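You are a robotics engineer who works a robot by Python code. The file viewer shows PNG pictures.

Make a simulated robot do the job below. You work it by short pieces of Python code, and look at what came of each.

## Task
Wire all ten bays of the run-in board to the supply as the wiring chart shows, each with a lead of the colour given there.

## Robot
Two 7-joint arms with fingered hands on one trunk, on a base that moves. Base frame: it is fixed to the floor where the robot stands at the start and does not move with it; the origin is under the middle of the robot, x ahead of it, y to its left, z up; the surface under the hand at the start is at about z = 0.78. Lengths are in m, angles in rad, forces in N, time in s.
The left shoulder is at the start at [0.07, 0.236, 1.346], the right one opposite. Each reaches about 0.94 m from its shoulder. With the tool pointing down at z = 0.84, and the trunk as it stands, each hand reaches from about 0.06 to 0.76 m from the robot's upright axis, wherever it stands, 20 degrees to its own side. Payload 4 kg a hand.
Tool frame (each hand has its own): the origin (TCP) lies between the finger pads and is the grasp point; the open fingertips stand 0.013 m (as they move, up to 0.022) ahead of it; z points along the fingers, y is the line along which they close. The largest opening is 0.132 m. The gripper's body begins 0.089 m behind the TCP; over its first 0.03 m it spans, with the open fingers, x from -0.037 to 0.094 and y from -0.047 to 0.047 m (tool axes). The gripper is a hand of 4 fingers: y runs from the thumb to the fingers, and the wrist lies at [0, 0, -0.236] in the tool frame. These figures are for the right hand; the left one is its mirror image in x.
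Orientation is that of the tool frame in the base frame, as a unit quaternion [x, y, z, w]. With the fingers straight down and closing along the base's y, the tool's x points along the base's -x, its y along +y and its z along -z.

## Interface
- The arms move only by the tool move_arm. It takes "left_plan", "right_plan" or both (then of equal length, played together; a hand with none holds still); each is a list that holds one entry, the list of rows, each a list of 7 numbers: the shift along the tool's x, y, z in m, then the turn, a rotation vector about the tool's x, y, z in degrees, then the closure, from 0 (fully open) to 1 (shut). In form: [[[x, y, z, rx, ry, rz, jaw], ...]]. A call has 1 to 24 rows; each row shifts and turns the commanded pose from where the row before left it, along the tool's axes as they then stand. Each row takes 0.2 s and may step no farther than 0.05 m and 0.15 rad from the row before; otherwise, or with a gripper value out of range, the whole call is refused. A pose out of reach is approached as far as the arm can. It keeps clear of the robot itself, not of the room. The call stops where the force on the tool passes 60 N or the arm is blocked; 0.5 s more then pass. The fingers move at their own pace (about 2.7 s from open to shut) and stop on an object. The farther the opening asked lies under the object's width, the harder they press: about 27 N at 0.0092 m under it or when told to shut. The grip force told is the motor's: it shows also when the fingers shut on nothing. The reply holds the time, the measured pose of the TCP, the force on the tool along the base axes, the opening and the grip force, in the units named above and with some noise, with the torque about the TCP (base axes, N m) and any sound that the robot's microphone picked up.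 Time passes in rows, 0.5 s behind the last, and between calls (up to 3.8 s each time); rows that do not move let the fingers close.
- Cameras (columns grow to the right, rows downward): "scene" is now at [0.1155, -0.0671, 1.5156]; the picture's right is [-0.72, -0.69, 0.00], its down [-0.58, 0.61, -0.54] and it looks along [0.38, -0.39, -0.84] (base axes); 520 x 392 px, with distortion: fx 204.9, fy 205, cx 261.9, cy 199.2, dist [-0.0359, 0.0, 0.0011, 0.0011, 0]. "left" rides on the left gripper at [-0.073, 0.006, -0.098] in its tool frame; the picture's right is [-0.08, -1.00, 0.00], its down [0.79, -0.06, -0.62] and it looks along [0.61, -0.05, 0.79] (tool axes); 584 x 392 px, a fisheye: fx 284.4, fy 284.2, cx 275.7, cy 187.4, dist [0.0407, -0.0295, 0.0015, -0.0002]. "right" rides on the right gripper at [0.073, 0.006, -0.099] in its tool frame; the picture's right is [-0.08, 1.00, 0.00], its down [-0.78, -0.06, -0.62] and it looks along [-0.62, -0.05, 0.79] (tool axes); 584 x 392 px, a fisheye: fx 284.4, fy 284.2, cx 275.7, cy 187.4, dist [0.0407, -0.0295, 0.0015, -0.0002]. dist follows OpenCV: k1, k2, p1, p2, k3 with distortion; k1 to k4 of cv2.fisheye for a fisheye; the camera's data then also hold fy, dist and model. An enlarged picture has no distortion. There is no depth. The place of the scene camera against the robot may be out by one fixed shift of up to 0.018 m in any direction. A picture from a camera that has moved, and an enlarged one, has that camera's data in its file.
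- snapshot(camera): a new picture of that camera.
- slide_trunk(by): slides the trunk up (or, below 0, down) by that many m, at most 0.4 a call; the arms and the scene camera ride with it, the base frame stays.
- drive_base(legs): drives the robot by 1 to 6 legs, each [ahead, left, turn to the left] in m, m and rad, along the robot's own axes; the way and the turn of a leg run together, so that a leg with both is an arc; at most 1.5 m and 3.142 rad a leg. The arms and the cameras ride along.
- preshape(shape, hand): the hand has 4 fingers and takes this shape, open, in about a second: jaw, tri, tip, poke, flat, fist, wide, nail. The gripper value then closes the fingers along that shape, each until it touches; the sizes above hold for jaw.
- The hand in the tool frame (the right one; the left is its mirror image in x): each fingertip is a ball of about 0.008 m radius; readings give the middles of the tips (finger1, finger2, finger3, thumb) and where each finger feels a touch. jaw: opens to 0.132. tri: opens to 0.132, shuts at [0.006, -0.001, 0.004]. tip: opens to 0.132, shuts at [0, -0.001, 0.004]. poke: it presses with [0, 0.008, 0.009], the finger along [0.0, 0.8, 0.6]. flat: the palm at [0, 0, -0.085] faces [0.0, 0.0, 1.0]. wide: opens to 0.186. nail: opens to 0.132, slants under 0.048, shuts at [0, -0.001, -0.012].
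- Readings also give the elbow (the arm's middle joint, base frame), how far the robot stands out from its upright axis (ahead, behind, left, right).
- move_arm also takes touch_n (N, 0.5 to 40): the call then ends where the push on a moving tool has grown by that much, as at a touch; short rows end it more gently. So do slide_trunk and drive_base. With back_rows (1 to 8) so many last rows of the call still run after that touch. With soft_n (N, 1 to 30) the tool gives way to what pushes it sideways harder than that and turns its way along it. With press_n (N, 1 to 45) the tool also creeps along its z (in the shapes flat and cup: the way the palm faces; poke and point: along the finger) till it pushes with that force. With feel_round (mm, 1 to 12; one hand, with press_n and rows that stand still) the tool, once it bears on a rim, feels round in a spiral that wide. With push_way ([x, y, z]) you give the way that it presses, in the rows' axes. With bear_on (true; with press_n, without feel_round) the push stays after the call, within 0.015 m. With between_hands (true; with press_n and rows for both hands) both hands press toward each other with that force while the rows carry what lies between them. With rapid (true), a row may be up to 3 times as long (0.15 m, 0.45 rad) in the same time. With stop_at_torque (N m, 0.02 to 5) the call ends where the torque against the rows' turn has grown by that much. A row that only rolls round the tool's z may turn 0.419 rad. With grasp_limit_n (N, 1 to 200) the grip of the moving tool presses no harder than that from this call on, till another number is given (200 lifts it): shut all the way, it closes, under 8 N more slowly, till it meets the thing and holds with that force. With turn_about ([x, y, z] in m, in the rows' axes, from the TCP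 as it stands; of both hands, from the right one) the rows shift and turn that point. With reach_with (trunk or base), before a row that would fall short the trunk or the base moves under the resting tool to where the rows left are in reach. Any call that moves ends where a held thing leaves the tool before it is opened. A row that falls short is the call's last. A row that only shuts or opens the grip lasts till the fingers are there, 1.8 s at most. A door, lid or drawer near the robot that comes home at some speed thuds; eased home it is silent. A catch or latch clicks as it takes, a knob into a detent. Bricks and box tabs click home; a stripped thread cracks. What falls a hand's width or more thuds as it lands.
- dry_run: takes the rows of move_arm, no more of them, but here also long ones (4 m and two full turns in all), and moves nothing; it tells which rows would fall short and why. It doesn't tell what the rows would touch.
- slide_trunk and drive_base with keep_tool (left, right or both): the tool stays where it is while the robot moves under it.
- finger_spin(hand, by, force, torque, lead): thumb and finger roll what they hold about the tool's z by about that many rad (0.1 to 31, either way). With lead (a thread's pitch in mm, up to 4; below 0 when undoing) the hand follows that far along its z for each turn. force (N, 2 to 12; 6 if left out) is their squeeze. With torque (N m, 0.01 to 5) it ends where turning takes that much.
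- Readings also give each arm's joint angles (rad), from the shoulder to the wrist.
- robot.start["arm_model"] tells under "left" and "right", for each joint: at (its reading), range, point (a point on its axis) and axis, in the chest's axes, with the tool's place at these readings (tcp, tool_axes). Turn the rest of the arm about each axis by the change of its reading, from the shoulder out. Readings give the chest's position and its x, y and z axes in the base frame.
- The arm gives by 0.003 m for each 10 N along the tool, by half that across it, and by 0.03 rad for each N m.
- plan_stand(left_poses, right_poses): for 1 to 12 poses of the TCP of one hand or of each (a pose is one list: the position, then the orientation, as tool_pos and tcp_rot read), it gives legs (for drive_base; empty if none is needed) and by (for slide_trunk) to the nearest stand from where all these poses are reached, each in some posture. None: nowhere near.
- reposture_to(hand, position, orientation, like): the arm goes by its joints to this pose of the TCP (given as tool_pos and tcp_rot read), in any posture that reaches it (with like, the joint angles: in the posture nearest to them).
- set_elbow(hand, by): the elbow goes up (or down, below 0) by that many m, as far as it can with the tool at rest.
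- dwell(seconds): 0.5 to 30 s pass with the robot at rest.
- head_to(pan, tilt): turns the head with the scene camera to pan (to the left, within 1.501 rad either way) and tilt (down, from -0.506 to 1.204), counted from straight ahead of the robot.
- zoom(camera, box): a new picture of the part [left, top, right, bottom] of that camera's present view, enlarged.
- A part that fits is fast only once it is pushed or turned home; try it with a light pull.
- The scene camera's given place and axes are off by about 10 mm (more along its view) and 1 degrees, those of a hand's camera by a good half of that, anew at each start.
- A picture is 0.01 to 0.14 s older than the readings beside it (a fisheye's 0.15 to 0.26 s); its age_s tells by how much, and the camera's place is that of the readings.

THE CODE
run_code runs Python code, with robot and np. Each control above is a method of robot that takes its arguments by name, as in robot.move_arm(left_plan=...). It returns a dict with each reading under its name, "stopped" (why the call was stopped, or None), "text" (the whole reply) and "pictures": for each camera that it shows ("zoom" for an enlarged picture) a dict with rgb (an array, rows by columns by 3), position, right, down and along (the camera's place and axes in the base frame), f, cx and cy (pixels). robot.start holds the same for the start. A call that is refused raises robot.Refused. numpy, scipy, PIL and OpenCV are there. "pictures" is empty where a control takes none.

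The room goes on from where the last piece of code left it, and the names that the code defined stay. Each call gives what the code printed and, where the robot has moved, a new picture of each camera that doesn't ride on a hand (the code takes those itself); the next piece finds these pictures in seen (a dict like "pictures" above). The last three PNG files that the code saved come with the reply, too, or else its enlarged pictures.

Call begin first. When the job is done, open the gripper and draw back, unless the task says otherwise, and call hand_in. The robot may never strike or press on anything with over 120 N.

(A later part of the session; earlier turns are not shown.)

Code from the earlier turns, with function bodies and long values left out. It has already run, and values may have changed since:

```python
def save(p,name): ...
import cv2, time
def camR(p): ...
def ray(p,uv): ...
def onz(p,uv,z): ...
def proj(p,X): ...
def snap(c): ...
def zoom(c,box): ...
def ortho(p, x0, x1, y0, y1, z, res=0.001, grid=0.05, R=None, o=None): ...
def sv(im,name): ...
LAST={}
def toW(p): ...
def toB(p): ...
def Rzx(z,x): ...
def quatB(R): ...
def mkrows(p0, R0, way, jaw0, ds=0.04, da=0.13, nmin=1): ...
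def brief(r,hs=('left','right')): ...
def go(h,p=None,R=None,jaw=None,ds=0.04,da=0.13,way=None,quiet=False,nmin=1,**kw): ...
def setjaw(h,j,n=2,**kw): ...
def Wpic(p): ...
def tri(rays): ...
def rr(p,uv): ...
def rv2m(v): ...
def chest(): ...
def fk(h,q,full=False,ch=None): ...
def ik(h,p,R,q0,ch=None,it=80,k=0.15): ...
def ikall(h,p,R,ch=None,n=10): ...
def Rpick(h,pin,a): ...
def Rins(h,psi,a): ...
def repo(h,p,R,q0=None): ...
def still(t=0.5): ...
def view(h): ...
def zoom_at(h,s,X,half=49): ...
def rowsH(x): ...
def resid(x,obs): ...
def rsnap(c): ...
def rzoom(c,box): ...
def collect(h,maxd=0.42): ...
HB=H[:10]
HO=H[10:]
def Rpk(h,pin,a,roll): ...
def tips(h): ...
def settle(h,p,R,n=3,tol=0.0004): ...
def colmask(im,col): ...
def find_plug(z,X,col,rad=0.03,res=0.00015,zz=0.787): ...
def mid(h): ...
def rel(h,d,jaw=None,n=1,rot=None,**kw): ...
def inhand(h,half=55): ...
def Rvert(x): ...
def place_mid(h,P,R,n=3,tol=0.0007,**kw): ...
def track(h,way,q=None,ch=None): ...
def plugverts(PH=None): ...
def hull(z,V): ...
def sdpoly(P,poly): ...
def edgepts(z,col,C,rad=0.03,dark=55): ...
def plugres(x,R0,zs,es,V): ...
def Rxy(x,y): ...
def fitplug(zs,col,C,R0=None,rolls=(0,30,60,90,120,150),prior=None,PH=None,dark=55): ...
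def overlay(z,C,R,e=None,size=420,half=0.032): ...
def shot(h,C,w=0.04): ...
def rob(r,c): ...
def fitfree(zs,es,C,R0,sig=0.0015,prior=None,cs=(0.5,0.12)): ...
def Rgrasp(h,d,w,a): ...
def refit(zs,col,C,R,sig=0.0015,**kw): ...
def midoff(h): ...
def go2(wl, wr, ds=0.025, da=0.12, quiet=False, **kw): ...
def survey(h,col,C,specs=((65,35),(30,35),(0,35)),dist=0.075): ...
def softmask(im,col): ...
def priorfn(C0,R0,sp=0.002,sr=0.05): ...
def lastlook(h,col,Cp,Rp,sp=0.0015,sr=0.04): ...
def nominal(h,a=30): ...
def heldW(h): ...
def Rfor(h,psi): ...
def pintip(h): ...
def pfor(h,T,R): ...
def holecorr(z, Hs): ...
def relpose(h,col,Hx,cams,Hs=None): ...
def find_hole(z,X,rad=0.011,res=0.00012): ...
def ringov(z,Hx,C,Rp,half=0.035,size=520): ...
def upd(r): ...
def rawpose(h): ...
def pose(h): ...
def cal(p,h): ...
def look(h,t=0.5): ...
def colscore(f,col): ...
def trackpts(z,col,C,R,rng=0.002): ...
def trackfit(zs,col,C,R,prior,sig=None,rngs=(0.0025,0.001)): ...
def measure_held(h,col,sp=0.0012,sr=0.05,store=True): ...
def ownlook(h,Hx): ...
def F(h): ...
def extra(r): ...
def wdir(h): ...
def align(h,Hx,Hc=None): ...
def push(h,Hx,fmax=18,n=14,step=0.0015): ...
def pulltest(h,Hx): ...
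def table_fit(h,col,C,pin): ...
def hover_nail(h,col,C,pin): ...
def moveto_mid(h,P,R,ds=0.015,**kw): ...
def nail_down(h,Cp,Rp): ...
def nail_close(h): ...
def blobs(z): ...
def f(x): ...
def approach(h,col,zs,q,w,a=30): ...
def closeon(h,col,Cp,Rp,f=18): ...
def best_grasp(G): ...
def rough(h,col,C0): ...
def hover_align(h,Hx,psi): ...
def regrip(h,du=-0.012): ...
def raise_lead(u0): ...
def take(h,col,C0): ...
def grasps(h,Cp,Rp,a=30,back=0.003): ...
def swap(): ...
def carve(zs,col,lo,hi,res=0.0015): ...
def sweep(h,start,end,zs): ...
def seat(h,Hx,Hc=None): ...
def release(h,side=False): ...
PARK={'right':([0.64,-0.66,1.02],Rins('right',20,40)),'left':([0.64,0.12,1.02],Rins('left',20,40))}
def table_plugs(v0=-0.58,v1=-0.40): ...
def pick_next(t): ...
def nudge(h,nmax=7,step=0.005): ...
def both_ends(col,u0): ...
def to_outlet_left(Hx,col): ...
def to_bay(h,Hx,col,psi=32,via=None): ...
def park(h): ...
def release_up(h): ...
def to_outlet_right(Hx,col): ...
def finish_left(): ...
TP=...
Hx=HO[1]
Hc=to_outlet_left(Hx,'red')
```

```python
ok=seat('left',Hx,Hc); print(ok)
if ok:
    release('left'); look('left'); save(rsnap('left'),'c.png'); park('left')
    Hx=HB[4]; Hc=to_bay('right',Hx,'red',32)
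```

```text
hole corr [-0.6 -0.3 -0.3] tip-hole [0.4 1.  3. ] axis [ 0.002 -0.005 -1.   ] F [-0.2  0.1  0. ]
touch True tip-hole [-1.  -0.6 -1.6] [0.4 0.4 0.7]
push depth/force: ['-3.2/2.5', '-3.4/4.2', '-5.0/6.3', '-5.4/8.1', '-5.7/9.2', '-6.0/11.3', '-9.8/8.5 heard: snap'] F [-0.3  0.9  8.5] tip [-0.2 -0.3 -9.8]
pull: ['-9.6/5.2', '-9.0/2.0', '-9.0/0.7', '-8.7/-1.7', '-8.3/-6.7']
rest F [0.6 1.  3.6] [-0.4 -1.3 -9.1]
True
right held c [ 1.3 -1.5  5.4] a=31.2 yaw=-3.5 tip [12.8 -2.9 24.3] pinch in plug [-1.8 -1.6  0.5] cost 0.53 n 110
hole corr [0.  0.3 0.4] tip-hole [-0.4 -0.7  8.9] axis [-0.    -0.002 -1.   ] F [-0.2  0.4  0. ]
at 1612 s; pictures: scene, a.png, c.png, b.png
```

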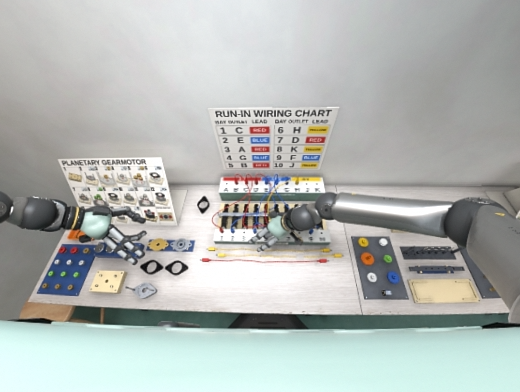

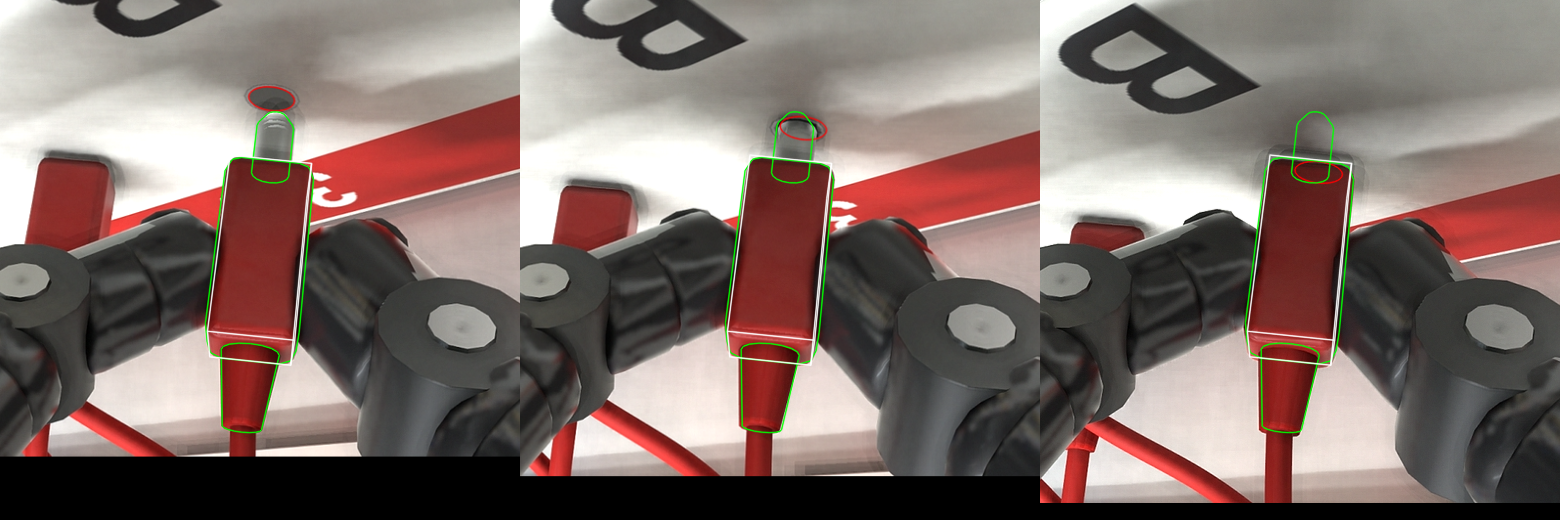

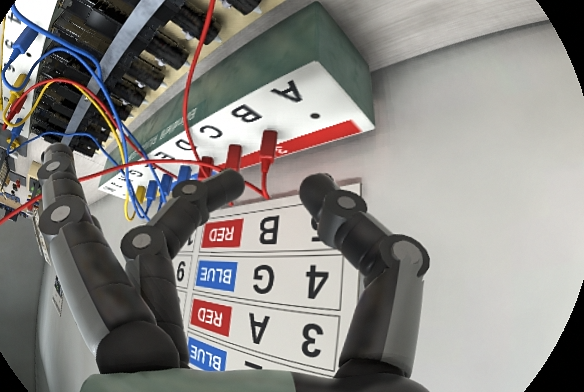

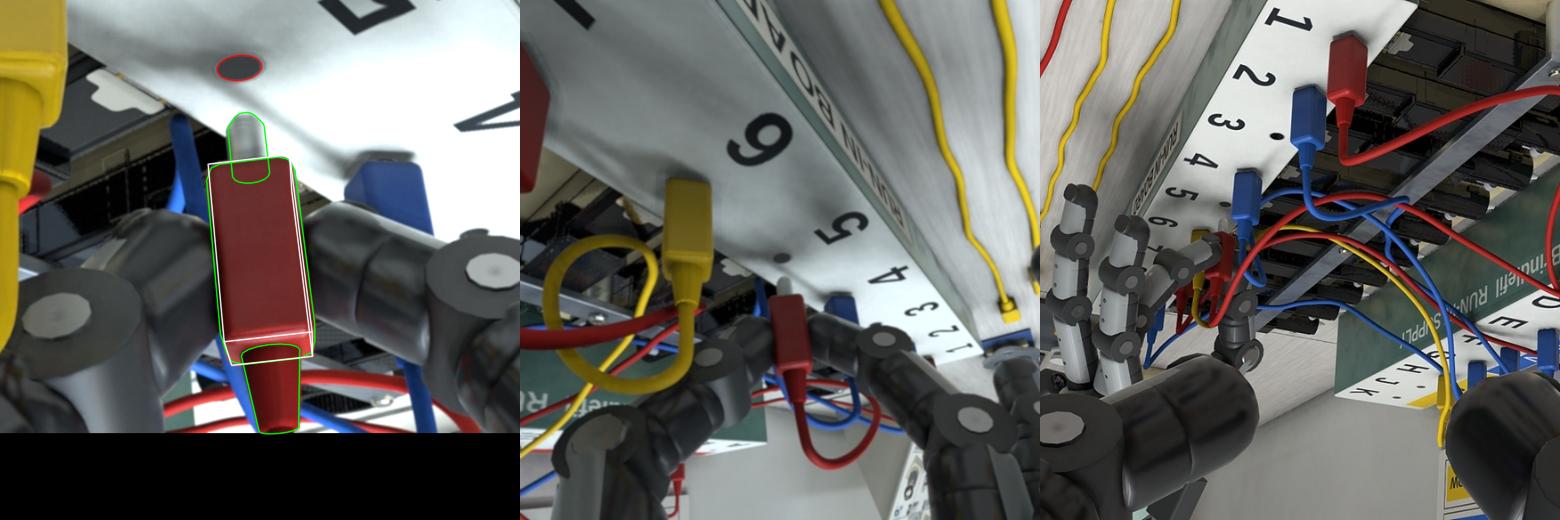

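```python
def pulltest(h,Hx):
    log=[]
    for i in range(14):
        f=F(h)[2];r=rel(h,[0,0,0.002 if f>4 else 0.0008]);ex=' '.join(extra(r));r2=still();rsnap(h);ex+=' '.join(extra(r2));f=F(h);log.append('%.1f/%.1f%s'%((pintip(h)-Hx)[2]*1000,f[2],ex))
        if f[2]<-1.4: break
    print('pull:',log)
    r=rel(h,[0,0,-0.0035],n=2);look(h);print('rest F',F(h).round(1),((pintip(h)-Hx)*1000).round(1))
    C,Rp=heldW(h); z=shot(h,(C+Hx)/2,0.038); return ringov(z,Hx,C,Rp)
def finish_right():
    release_up('right'); look('right'); save(rsnap('right'),'b.png')
    r=go('right',way=[([0.60,pose('right')[0][1]-0.05,1.0],Rins('right',25,30),None),([0.60,-0.64,1.0],Rins('right',15,25),None)],ds=0.035,quiet=True)
    r=go('left',[0.56,0.14,1.02],Rins('left',10,40),jaw=0.55,quiet=True)
    save(rzoom('scene',[195,165,345,280]),'c.png')
ok=seat('right',Hx,Hc); print(ok)
if ok: finish_right(); TP=table_plugs()
```

```text
hole corr [-0.4  0.1 -0.3] tip-hole [-0.2  0.2  4.4] axis [-0.001 -0.003 -1.   ] F [-0.4  0.1 -0. ]
touch True tip-hole [-0.3 -0.4 -1.4] [ 0.2 -0.1 -0.1]
push depth/force: ['-2.8/3.4', '-3.2/4.9', '-5.2/6.9', '-5.5/7.5', '-5.9/10.2', '-7.3/12.3', '-9.0/8.9 heard: snap'] F [0.9 0.2 8.9] tip [-0.8  1.  -9. ]
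pull: ['-8.9/6.1', '-9.0/2.0', '-8.0/0.0', '-8.0/-0.2', '-7.8/-2.6']
rest F [ 2.  -0.6  3.3] [-1.  -0.  -8.5]
True
red [ 0.6042 -0.4738] [ 0. -1. -0.]
yellow [ 0.6238 -0.5342] [ 0. -1. -0.]
yellow [ 0.6458 -0.492 ] [ 0. -1. -0.]
at 1644 s; pictures: scene, a.png, b.png, c.png
```

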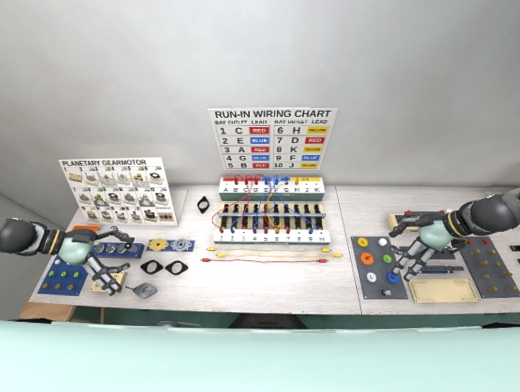

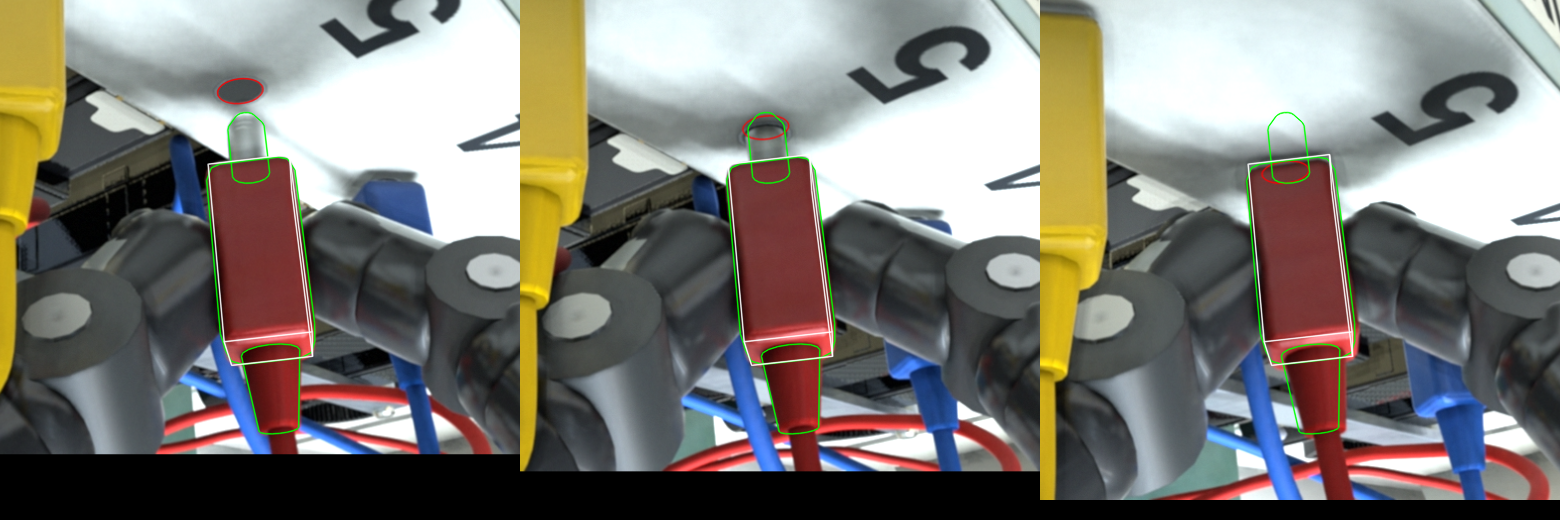

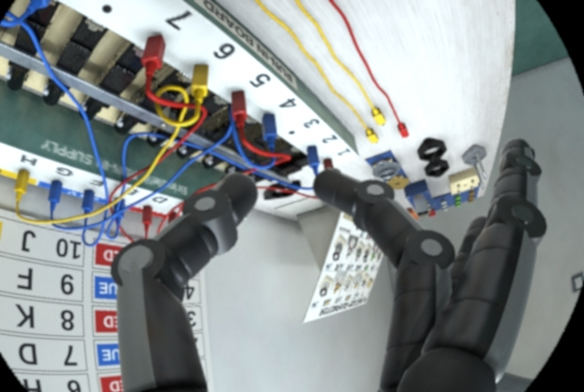

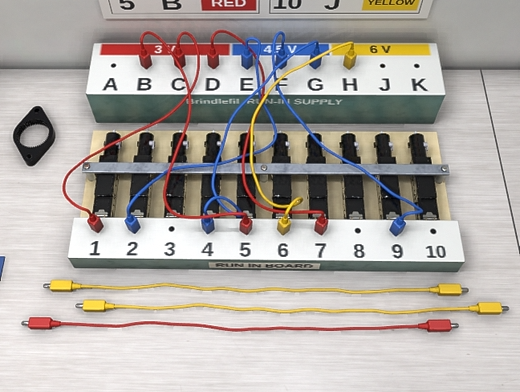

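```python
print(pick_next(TP[0]))
```

```text
table plug [ 0.6042 -0.4737  0.7849] pin [ 0.017 -1.    -0.007] cost 1.57
True mid [ 0.6021 -0.473   0.7915] touch [None, None, None, [0.0045, -0.0428, -0.0099]] [None, None, None, [0.0036, -0.043, -0.0092]]
0 [ 0.5967 -0.4741  0.7913] None
1 [ 0.5928 -0.473   0.7909] None
2 [ 0.5883 -0.473   0.7926] None
3 [ 0.5831 -0.4731  0.7914] None
4 [ 0.5789 -0.4732  0.7912] None
5 [ 0.5725 -0.4744  0.7911] None
6 [ 0.5684 -0.4744  0.7917] None
False
at 1672 s; pictures: scene, a.png
```

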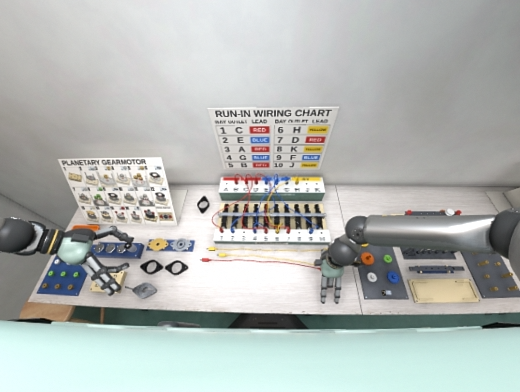

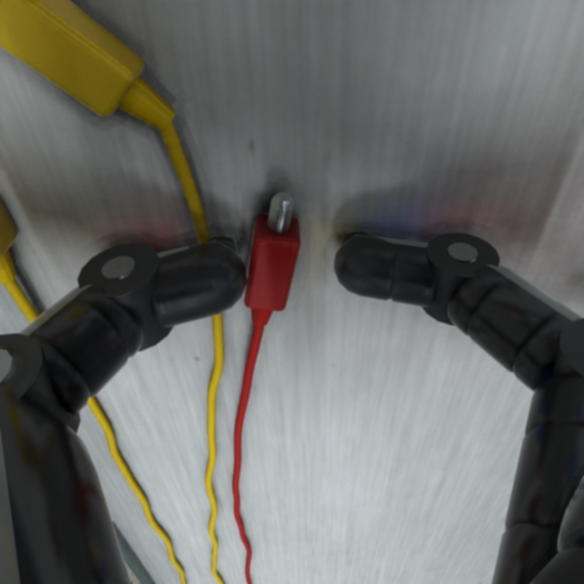

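```python
def nudge(h,nmax=6,step=0.005,lift=0.0005):
    y=pose(h)[1][:,1]*[1,1,0]
    for i in range(nmax):
        oncord=mid(h)[2]<0.7935
        if oncord: r=rel(h,[0,0,0.004]); r=rel(h,y*0.009,n=3)
        else: r=rel(h,y*step+[0,0,lift],n=2)
        r=rel(h,[0,0,-0.012],n=8,touch_n=2); look(h); m=mid(h); print(i,m,r.get(h+'_touch'))
        if m[2]<0.7896: break
nudge('right',2); z1=shot('right',mid('right'),0.06); save(z1,'a.png')
```

```text
0 [ 0.5584 -0.4737  0.7885] None
at 1676 s; pictures: scene, a.png
```

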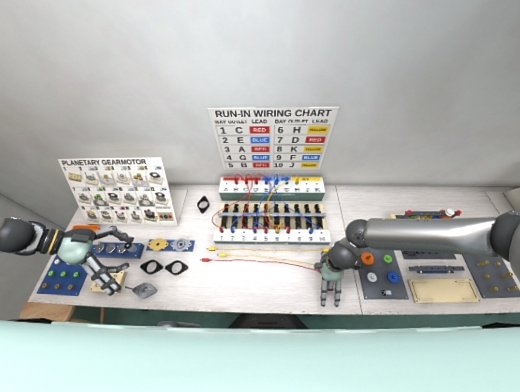

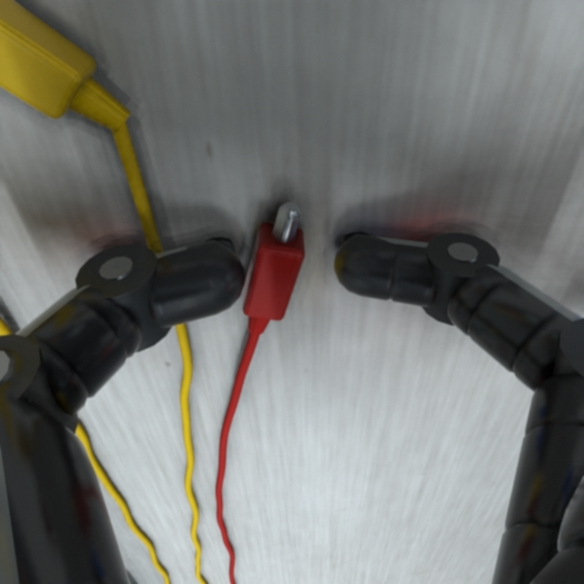

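```python
r=rel('right',[0,0,0.018],n=3)
Cp,Rp,im=table_fit('right','red',mid('right')+[0.004,0,0],[-0.3,-1,0])
z=nail_down('right',Cp,Rp)
if mid('right')[2]>0.7896: nudge('right',2)
z1=shot('right',mid('right'),0.06)
if mid('right')[2]<0.7898: z2=nail_close('right'); sv(np.hstack([cv2.resize(im,(584,584)),z1['rgb'],z2['rgb']]),'a.png')
else: save(z1,'a.png')
```

```text
table plug [ 0.5624 -0.4692  0.785 ] pin [-0.286 -0.958 -0.021] cost 2.46
True mid [ 0.564  -0.4678  0.788 ] touch None [None, None, None, [0.0004, -0.021, -0.0028]]
closed w 0.0077 g 6.2 [[0.0231, 0.0893, 0.0035], [-0.0004, 0.0052, -0.0112], [-0.023, 0.0922, 0.0035], [0.0003, -0.0065, -0.0136]] mid [ 0.5655 -0.4697  0.7935]
lifted w 0.0077 g 5.7 [None, [0.0002, 0.005, -0.0106], None, [0.0002, -0.0069, -0.0132]] None
at 1687 s; pictures: scene, a.png
```

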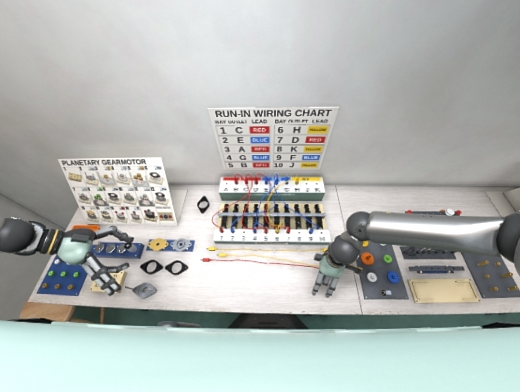

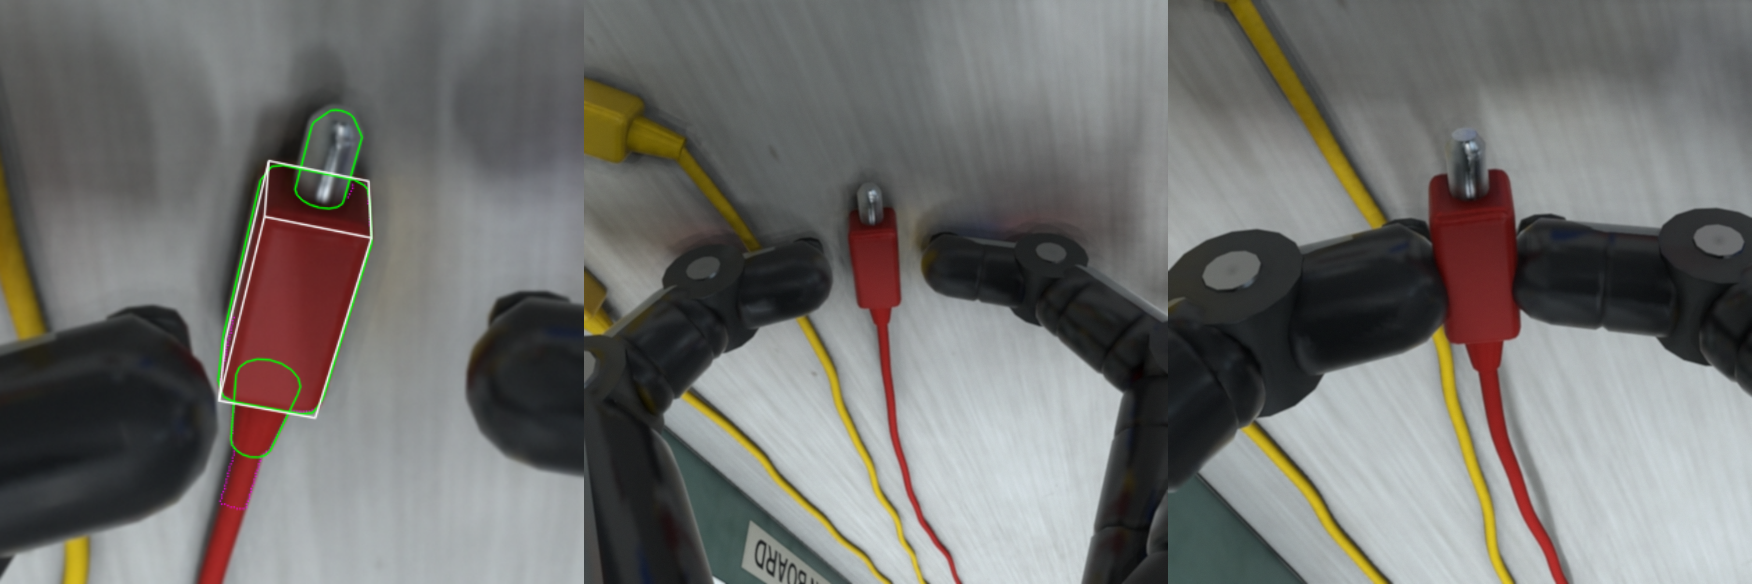

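```python
print(both_ends('red',0.58))
```

```text
right w 0.0077
rough [ 0.5736 -0.1609  0.9037]
costs [np.float64(7.74), np.float64(7.74), np.float64(13.4)] C [ 0.5729 -0.1598  0.9025] d [-0.0013 -0.0242 -0.9997] n [-0.1565  0.9874 -0.0237] [[0.0, -0.2, 0.3], [-0.2, -0.1, -0.1], [0.3, 0.1, -0.4]]
w [-0.16  0.99 -0.02] z [ 0.08 -0.51 -0.85] err 0.0 margin 0.25 dev 0.28 cam [ 0.551 -0.035  0.95 ]
w [-0.99 -0.16  0.01] z [ 0.49  0.06 -0.87] err 0.0813 margin 0.0 dev 1.29 cam [ 0.449 -0.18   0.954]
fit 9.63 [ 0.5726 -0.16    0.902 ] [-0.0025 -0.0231 -0.9997] [-0.162   0.9865 -0.0224] [[0.3, -0.0, 0.8], [0.1, -0.0, 0.3], [0.6, 0.0, -0.0], [-0.2, 0.0, -0.2]]
shift (plug frame) [-0.4 -0.3  0.4] rot [-0.   0.1  1.1] cost 1.8
corr [ 0.2 -2.2 -1.2]
w 0.0093 g 17.5 [None, [0.0007, 0.0068, 0.0033], None, [-0.0004, -0.0064, 0.003]]
left held c [-1.1  0.4  5.2] a=31.0 yaw=-2.6 tip [-12.5  -0.6  24.2] pinch in plug [-1.9 -1.   0.1] cost 0.46 n 104
left held c [-1.1  0.4  5.1] a=30.7 yaw=-2.6 tip [-12.5  -0.6  24.2] pinch in plug [-1.9 -1.   0. ] cost 0.36 n 104
before release 0.0092 0.0078 [-0.1 -0.3 -0.1] [ 0.3  0.  -0. ]
rough [ 0.5743 -0.3026  0.8873]
costs [np.float64(7.83), np.float64(7.83), np.float64(7.83)] C [ 0.5777 -0.2976  0.8827] d [ 0.3058  0.1326 -0.9428] n [0.8824 0.3326 0.3329] [[0.8, -1.4, 0.9], [-0.8, 0.6, 0.3], [-0.7, -0.2, -0.8]]
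w [-0.88 -0.33 -0.33] z [ 0.71  0.28 -0.65] err 0.0 margin 0.24 dev 0.84 cam [ 0.451 -0.344  0.889]
w [ 0.36 -0.93 -0.02] z [ 0.09  0.58 -0.81] err 0.0 margin 0.35 dev 0.87 cam [ 0.605 -0.422  0.928]
fit 14.35 [ 0.5773 -0.2992  0.8831] [ 0.3073  0.1405 -0.9412] [0.882  0.3292 0.3371] [[0.4, -0.2, 0.9], [-1.1, 1.0, 0.5], [-0.3, -0.1, -0.4], [0.1, -0.3, -0.1]]
shift (plug frame) [ 0.7 -0.6  0.5] rot [-1.   0.  -0.6] cost 6.0
corr [0.4 1.6 0.1]
w 0.0092 g 18.3 [None, [0.0002, 0.0058, 0.0043], None, [0.0, -0.0064, 0.0027]]
right held c [1.3 0.2 5.9] a=30.3 yaw=-3.1 tip [12.4 -1.  25. ] pinch in plug [-3.1 -1.6 -0.1] cost 0.43 n 104
right held c [1.3 0.2 5.9] a=30.1 yaw=-3.2 tip [12.4 -1.  25. ] pinch in plug [-3.1 -1.6 -0. ] cost 0.42 n 107
True
at 1772 s; pictures: scene, b.png, a.png
```

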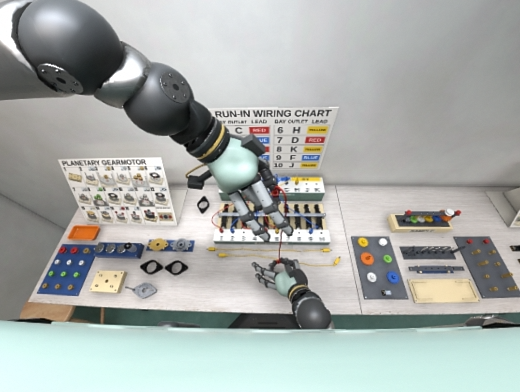

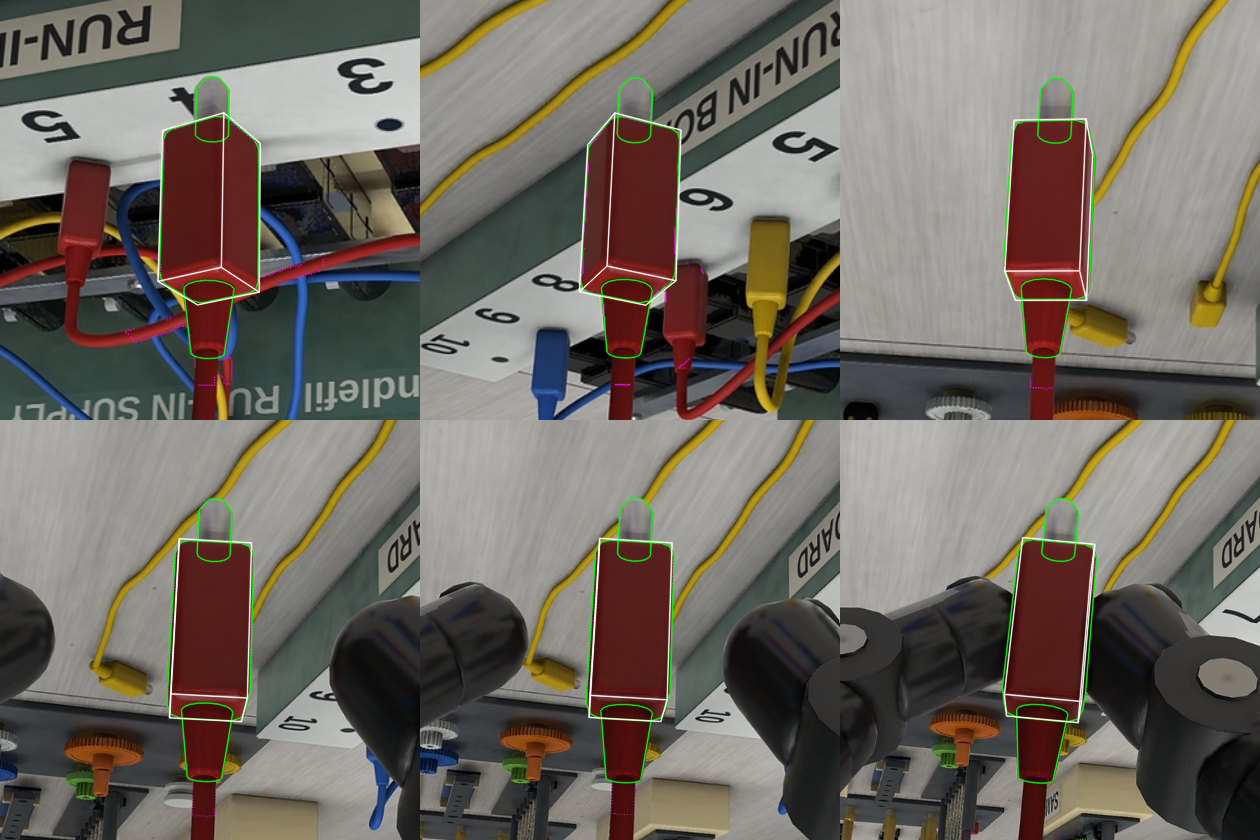

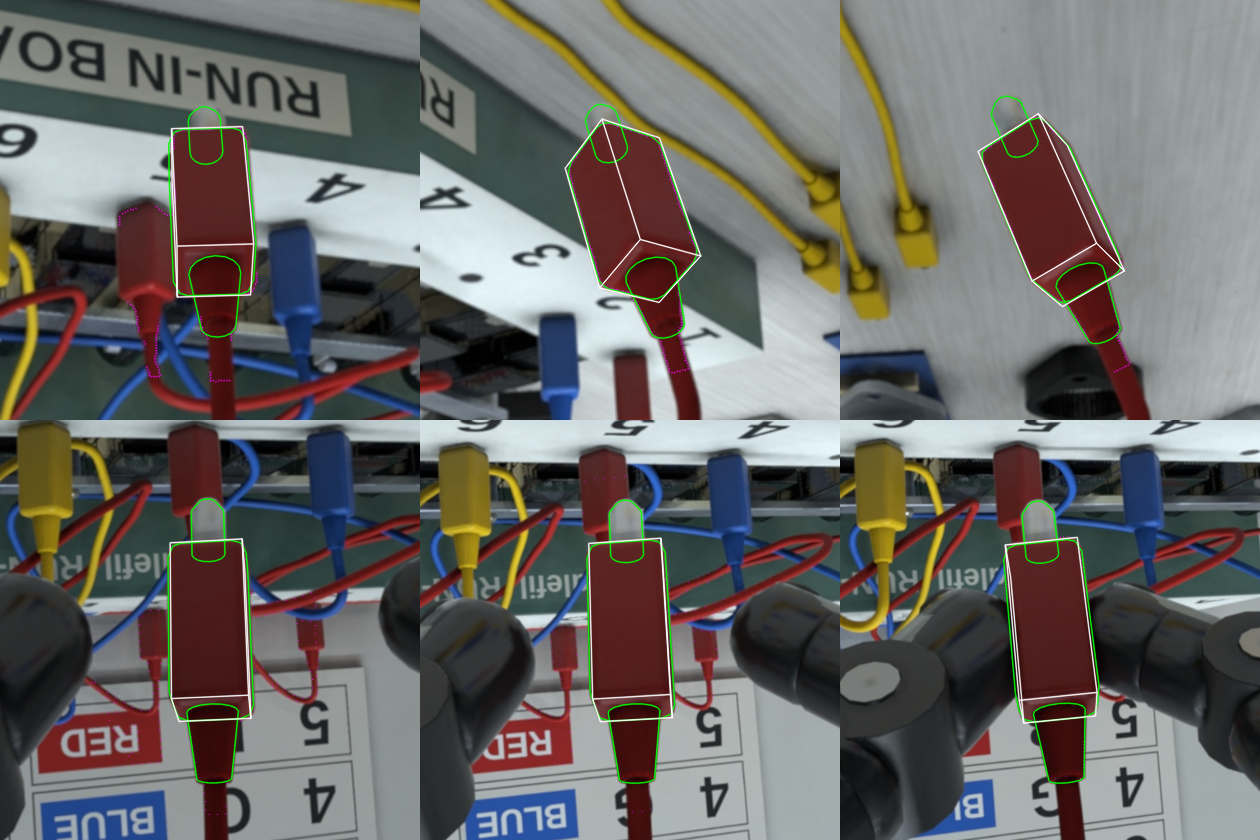

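```python
Hx=HO[0]; Hc=to_outlet_left(Hx,'red')
print(Hc)
```

```text
left held c [-1.1 -0.1  4.9] a=30.2 yaw=-1.6 tip [-12.2  -0.7  24.1] pinch in plug [-1.7 -0.5 -0.1] cost 0.35 n 105
hole corr [-0.6 -0.4 -0.2] tip-hole [-1.3  1.  11.8] axis [ 0.001 -0.006 -1.   ] F [-0.4 -0.2 -0.1]
[ 0.9272 -0.0847  0.8519]
at 1783 s; pictures: scene, a.png, b.png
```

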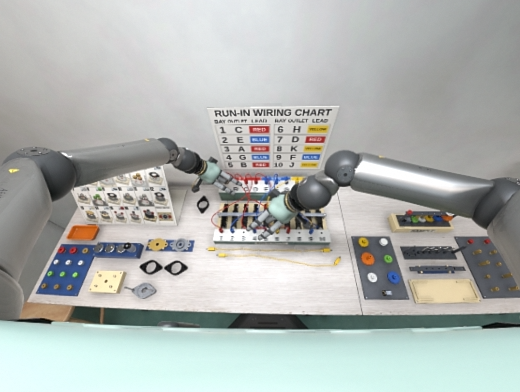

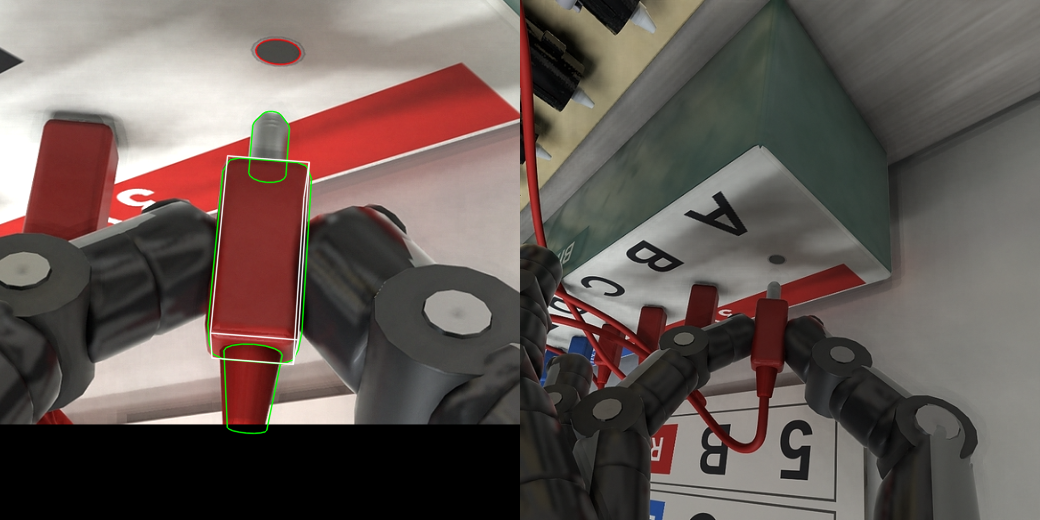

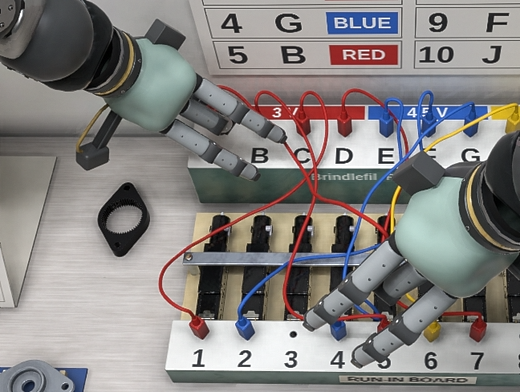

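```python
ok=seat('left',Hx,Hc)
print(ok)
if ok:
    release('left'); park('left'); Hx=HB[2]; Hc=to_bay('right',Hx,'red',32)
    print(Hc)
```

```text
hole corr [-0.9 -0.7 -0.3] tip-hole [0.7 0.7 3.4] axis [-0.    -0.006 -1.   ] F [-0.1 -0.1  0.1]
touch True tip-hole [-1.2 -0.8 -1.9] [0.4 0.3 1.1]
push depth/force: ['-2.2/2.6', '-3.0/3.8', '-5.0/6.1', '-4.4/6.9', '-5.3/8.5', '-5.8/9.9', '-6.9/10.7', '-7.6/13.0', '-10.7/10.0 heard: snap'] F [ 0.4  2.  10. ] tip [ -0.2  -1.6 -10.7]
pull: ['-10.6/6.6', '-9.7/2.1', '-9.6/3.0', '-9.4/1.2', '-9.4/0.8', '-8.7/-0.9', '-8.7/-1.0', '-8.5/-2.4']
rest F [1.8 2.4 1.8] [-1.1 -0.8 -9.2]
True
right held c [1.5 0.3 5.7] a=30.2 yaw=-3.4 tip [12.6 -1.  24.8] pinch in plug [-3.  -1.7  0.2] cost 0.47 n 100
hole corr [-0.4  0.3  0.1] tip-hole [ 0.5 -1.4 10.2] axis [ 0.004 -0.002 -1.   ] F [-0.2 -0.2  0.1]
[ 0.7109 -0.1686  0.8162]
at 1822 s; pictures: scene, a.png, b.png
```

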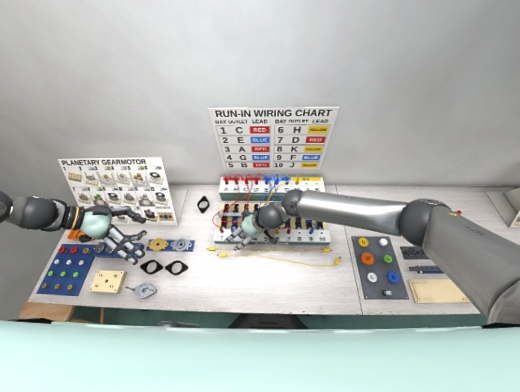

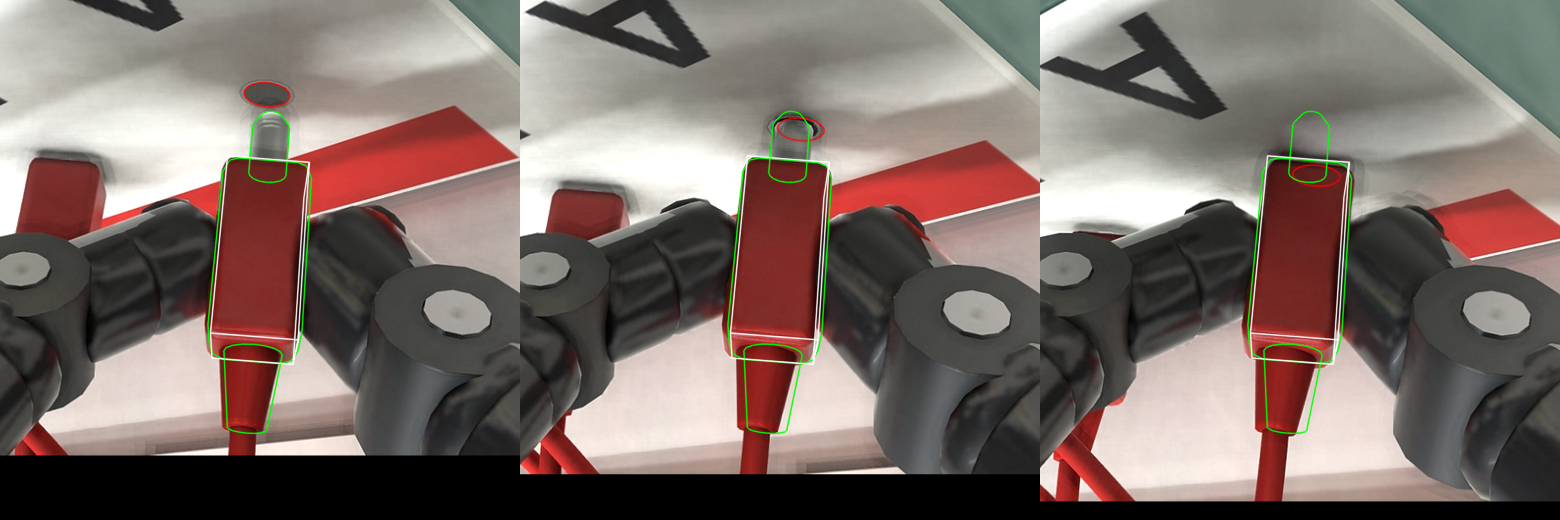

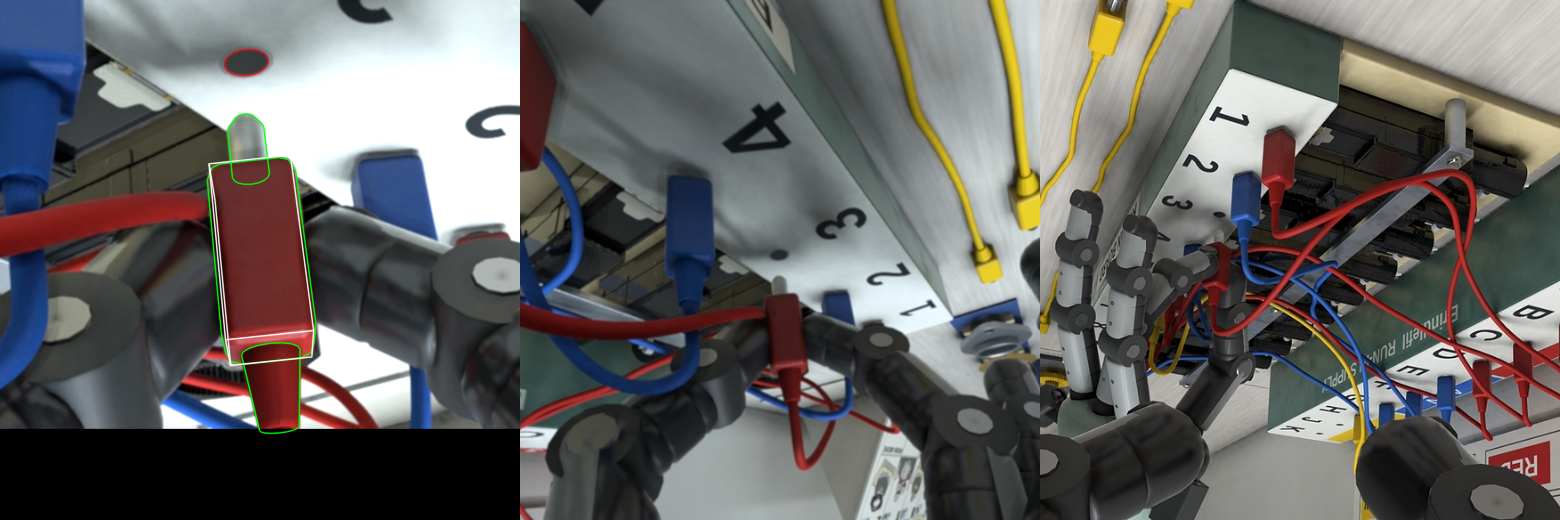

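```python
ok=seat('right',Hx,Hc)
print(ok)
if ok:
    finish_right(); TP=table_plugs()
    print(TP)
```

```text
hole corr [-0.3  0.4  0.3] tip-hole [0.1 0.5 3.6] axis [ 0.002 -0.001 -1.   ] F [-0.2  0.4 -0.2]
touch True tip-hole [-0.  -0.4 -2. ] [-0.2 -0.4 -0.8]
push depth/force: ['-3.0/3.4', '-3.2/5.4', '-4.3/6.5', '-4.6/7.5', '-6.2/9.6', '-6.9/11.0', '-9.0/9.2 heard: snap'] F [-0.  -0.5  9.2] tip [ 0.2  0.8 -9. ]
pull: ['-8.7/5.6', '-8.4/2.7', '-8.3/0.5', '-8.2/0.1', '-8.0/-3.0']
rest F [-1.2  0.   4.8] [ 0.9  1.1 -8.9]
True
yellow [ 0.6022 -0.5287] [ 0.75 -0.66 -0.  ]
yellow [ 0.646 -0.493] [ 0. -1. -0.]
[('yellow', array([ 0.6022, -0.5287]), array([ 0.7526, -0.6585, -0.    ])), ('yellow', array([ 0.646, -0.493]), array([ 0., -1., -0.]))]
at 1855 s; pictures: scene, a.png, b.png, c.png
```

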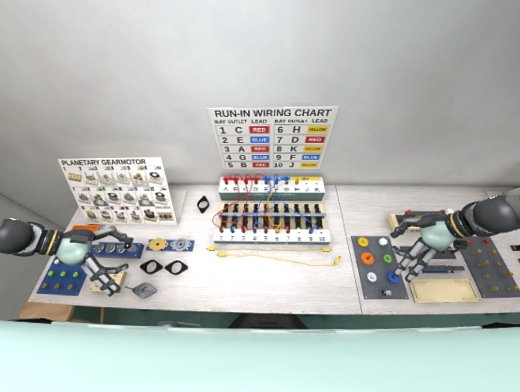

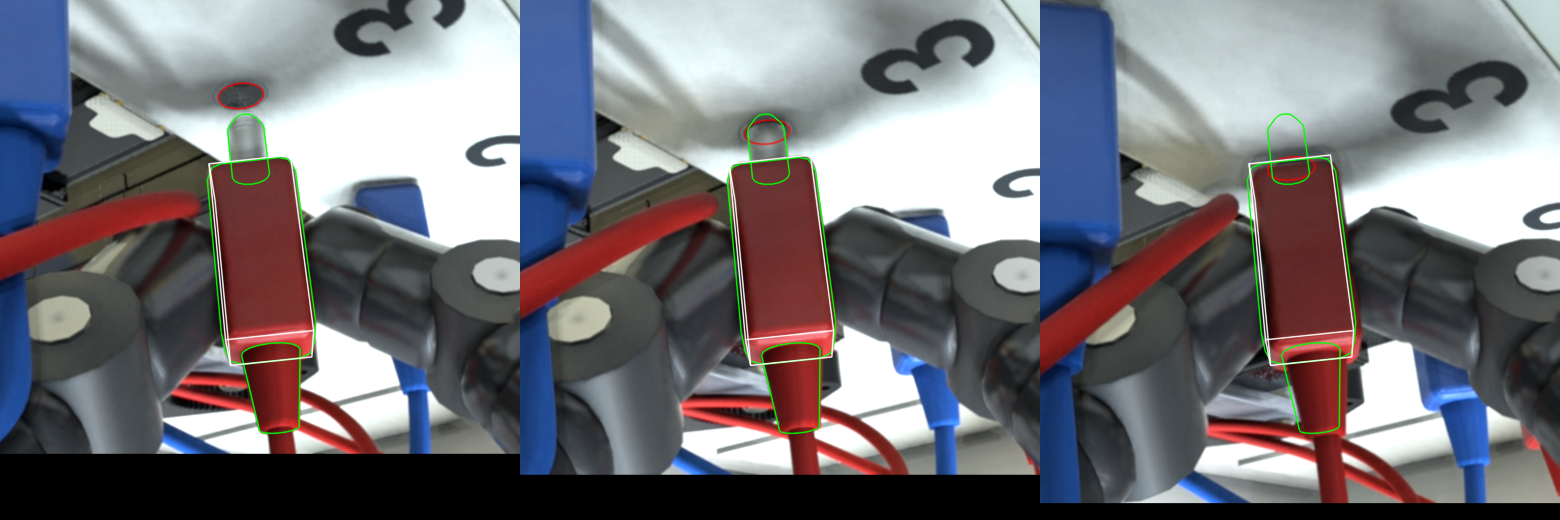

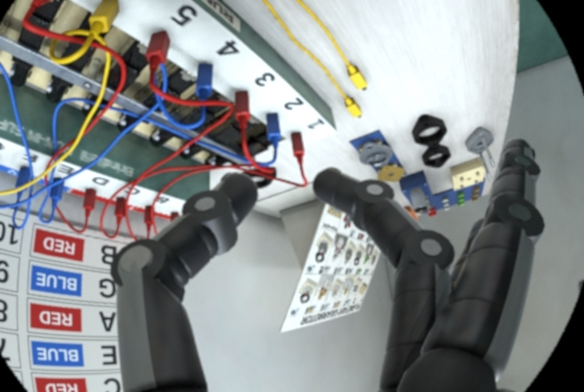

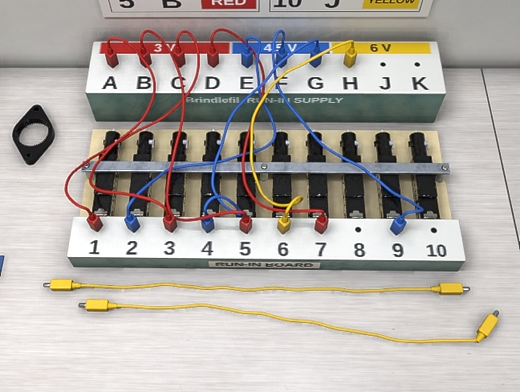

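```python
import inspect
ok=pick_next(TP[0]); print(ok, pose('right')[0], LAST['right_width'])
```

```text
table plug [ 0.6028 -0.5283  0.7852] pin [ 0.75  -0.662 -0.003] cost 1.78
True mid [ 0.6011 -0.529   0.7961] touch [[0.0284, 0.111, -0.0097], None, None, None] [[0.0281, 0.1104, -0.0093], None, None, None]
0 [ 0.5975 -0.5331  0.799 ] [[0.0272, 0.1092, -0.0097], None, None, None]
1 [ 0.5955 -0.5358  0.7958] [[0.0246, 0.1074, -0.0079], None, None, None]
2 [ 0.5937 -0.5362  0.7978] None
3 [ 0.5894 -0.54    0.799 ] [[0.024, 0.1021, -0.0045], None, None, None]
4 [ 0.5866 -0.5435  0.7994] [[0.0291, 0.102, -0.0075], None, None, None]
5 [ 0.5844 -0.548   0.7983] [[0.024, 0.1027, -0.0067], None, None, None]
False [ 0.5843 -0.5483  0.7861] 0.0228
at 1883 s; pictures: scene, a.png
```

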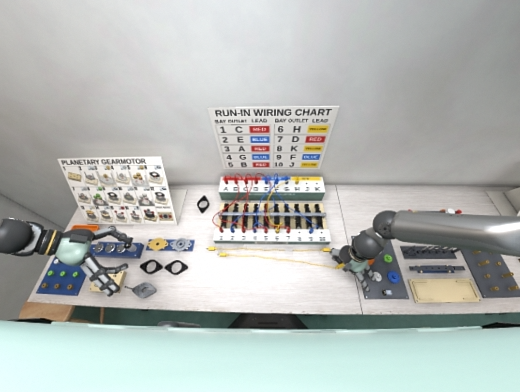

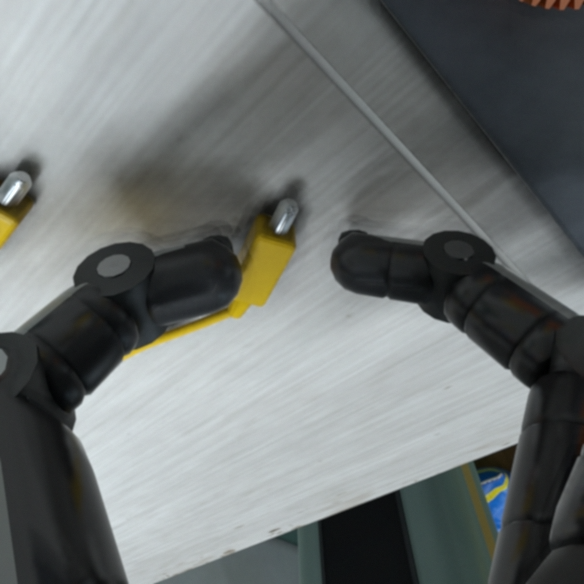

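```python
r=rel('right',[0,0,0.05],n=4)
p,R=pose('right')
r=go('right',way=[([p[0],p[1],0.95],R,None),(*PARK['right'],None)],ds=0.035,quiet=True)
TP=table_plugs(-0.62,-0.40)
s=rsnap('scene'); save(rzoom('scene',[290,215,440,330]),'c.png')
s0=robot.start['pictures']['scene']
print(s0['position'], s['position'] if 'position' in s else s.keys())
```

```text
yellow [ 0.5826 -0.536 ] [ 0.37 -0.93 -0.  ]
yellow [ 0.646  -0.4928] [ 0. -1. -0.]
[ 0.1155 -0.0671  1.5156] [ 0.3833 -0.2588  1.577 ]
at 1889 s; pictures: scene, c.png
```

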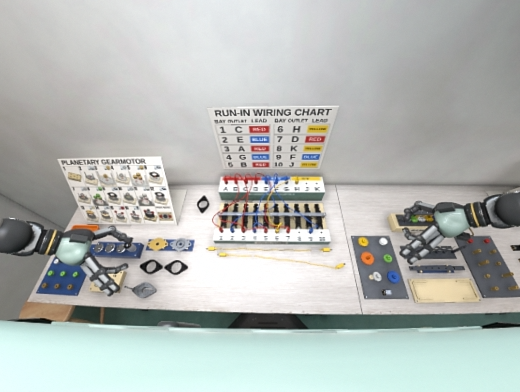

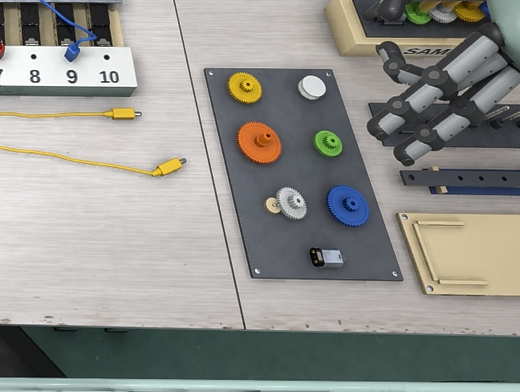

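```python
z=rzoom('scene',[355,258,395,290]); save(z,'a.png')
zz=rzoom('scene',[335,225,425,305])
im=ortho(zz,0.46,0.72,-0.78,-0.54,0.787,0.0003,None); sv(im,'b.png')
print(im.shape)
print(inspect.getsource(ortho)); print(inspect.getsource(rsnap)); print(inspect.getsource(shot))
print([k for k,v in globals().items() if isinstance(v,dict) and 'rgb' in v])
```

```text
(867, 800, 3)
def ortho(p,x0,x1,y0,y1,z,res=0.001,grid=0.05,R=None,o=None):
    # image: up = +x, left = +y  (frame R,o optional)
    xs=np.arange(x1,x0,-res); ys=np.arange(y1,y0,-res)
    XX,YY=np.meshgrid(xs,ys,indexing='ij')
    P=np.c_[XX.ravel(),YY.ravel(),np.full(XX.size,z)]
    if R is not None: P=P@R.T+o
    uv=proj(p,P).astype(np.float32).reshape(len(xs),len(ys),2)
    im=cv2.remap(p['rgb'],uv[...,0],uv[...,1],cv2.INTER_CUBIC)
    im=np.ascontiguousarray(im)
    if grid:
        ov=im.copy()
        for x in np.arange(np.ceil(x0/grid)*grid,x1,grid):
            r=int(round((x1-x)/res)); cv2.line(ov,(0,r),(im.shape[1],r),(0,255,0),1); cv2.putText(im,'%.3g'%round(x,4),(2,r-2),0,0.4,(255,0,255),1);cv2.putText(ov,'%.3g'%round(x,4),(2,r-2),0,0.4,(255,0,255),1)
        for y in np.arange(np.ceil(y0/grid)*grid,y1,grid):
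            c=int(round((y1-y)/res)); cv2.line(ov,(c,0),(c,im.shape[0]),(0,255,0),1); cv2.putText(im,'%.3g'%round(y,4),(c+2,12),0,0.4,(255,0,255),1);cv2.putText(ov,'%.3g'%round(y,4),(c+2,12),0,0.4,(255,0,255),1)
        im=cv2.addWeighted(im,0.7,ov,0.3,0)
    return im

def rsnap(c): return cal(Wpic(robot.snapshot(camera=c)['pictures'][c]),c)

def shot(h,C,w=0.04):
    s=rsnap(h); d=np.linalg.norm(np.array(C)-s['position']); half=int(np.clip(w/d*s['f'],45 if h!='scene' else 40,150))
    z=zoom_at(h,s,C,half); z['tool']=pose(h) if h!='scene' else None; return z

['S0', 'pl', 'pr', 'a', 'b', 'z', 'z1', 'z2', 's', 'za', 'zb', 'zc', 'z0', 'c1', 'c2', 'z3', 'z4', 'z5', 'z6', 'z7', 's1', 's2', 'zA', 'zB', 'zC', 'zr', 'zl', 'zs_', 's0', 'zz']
at 1889 s; pictures: a.png, b.png
```

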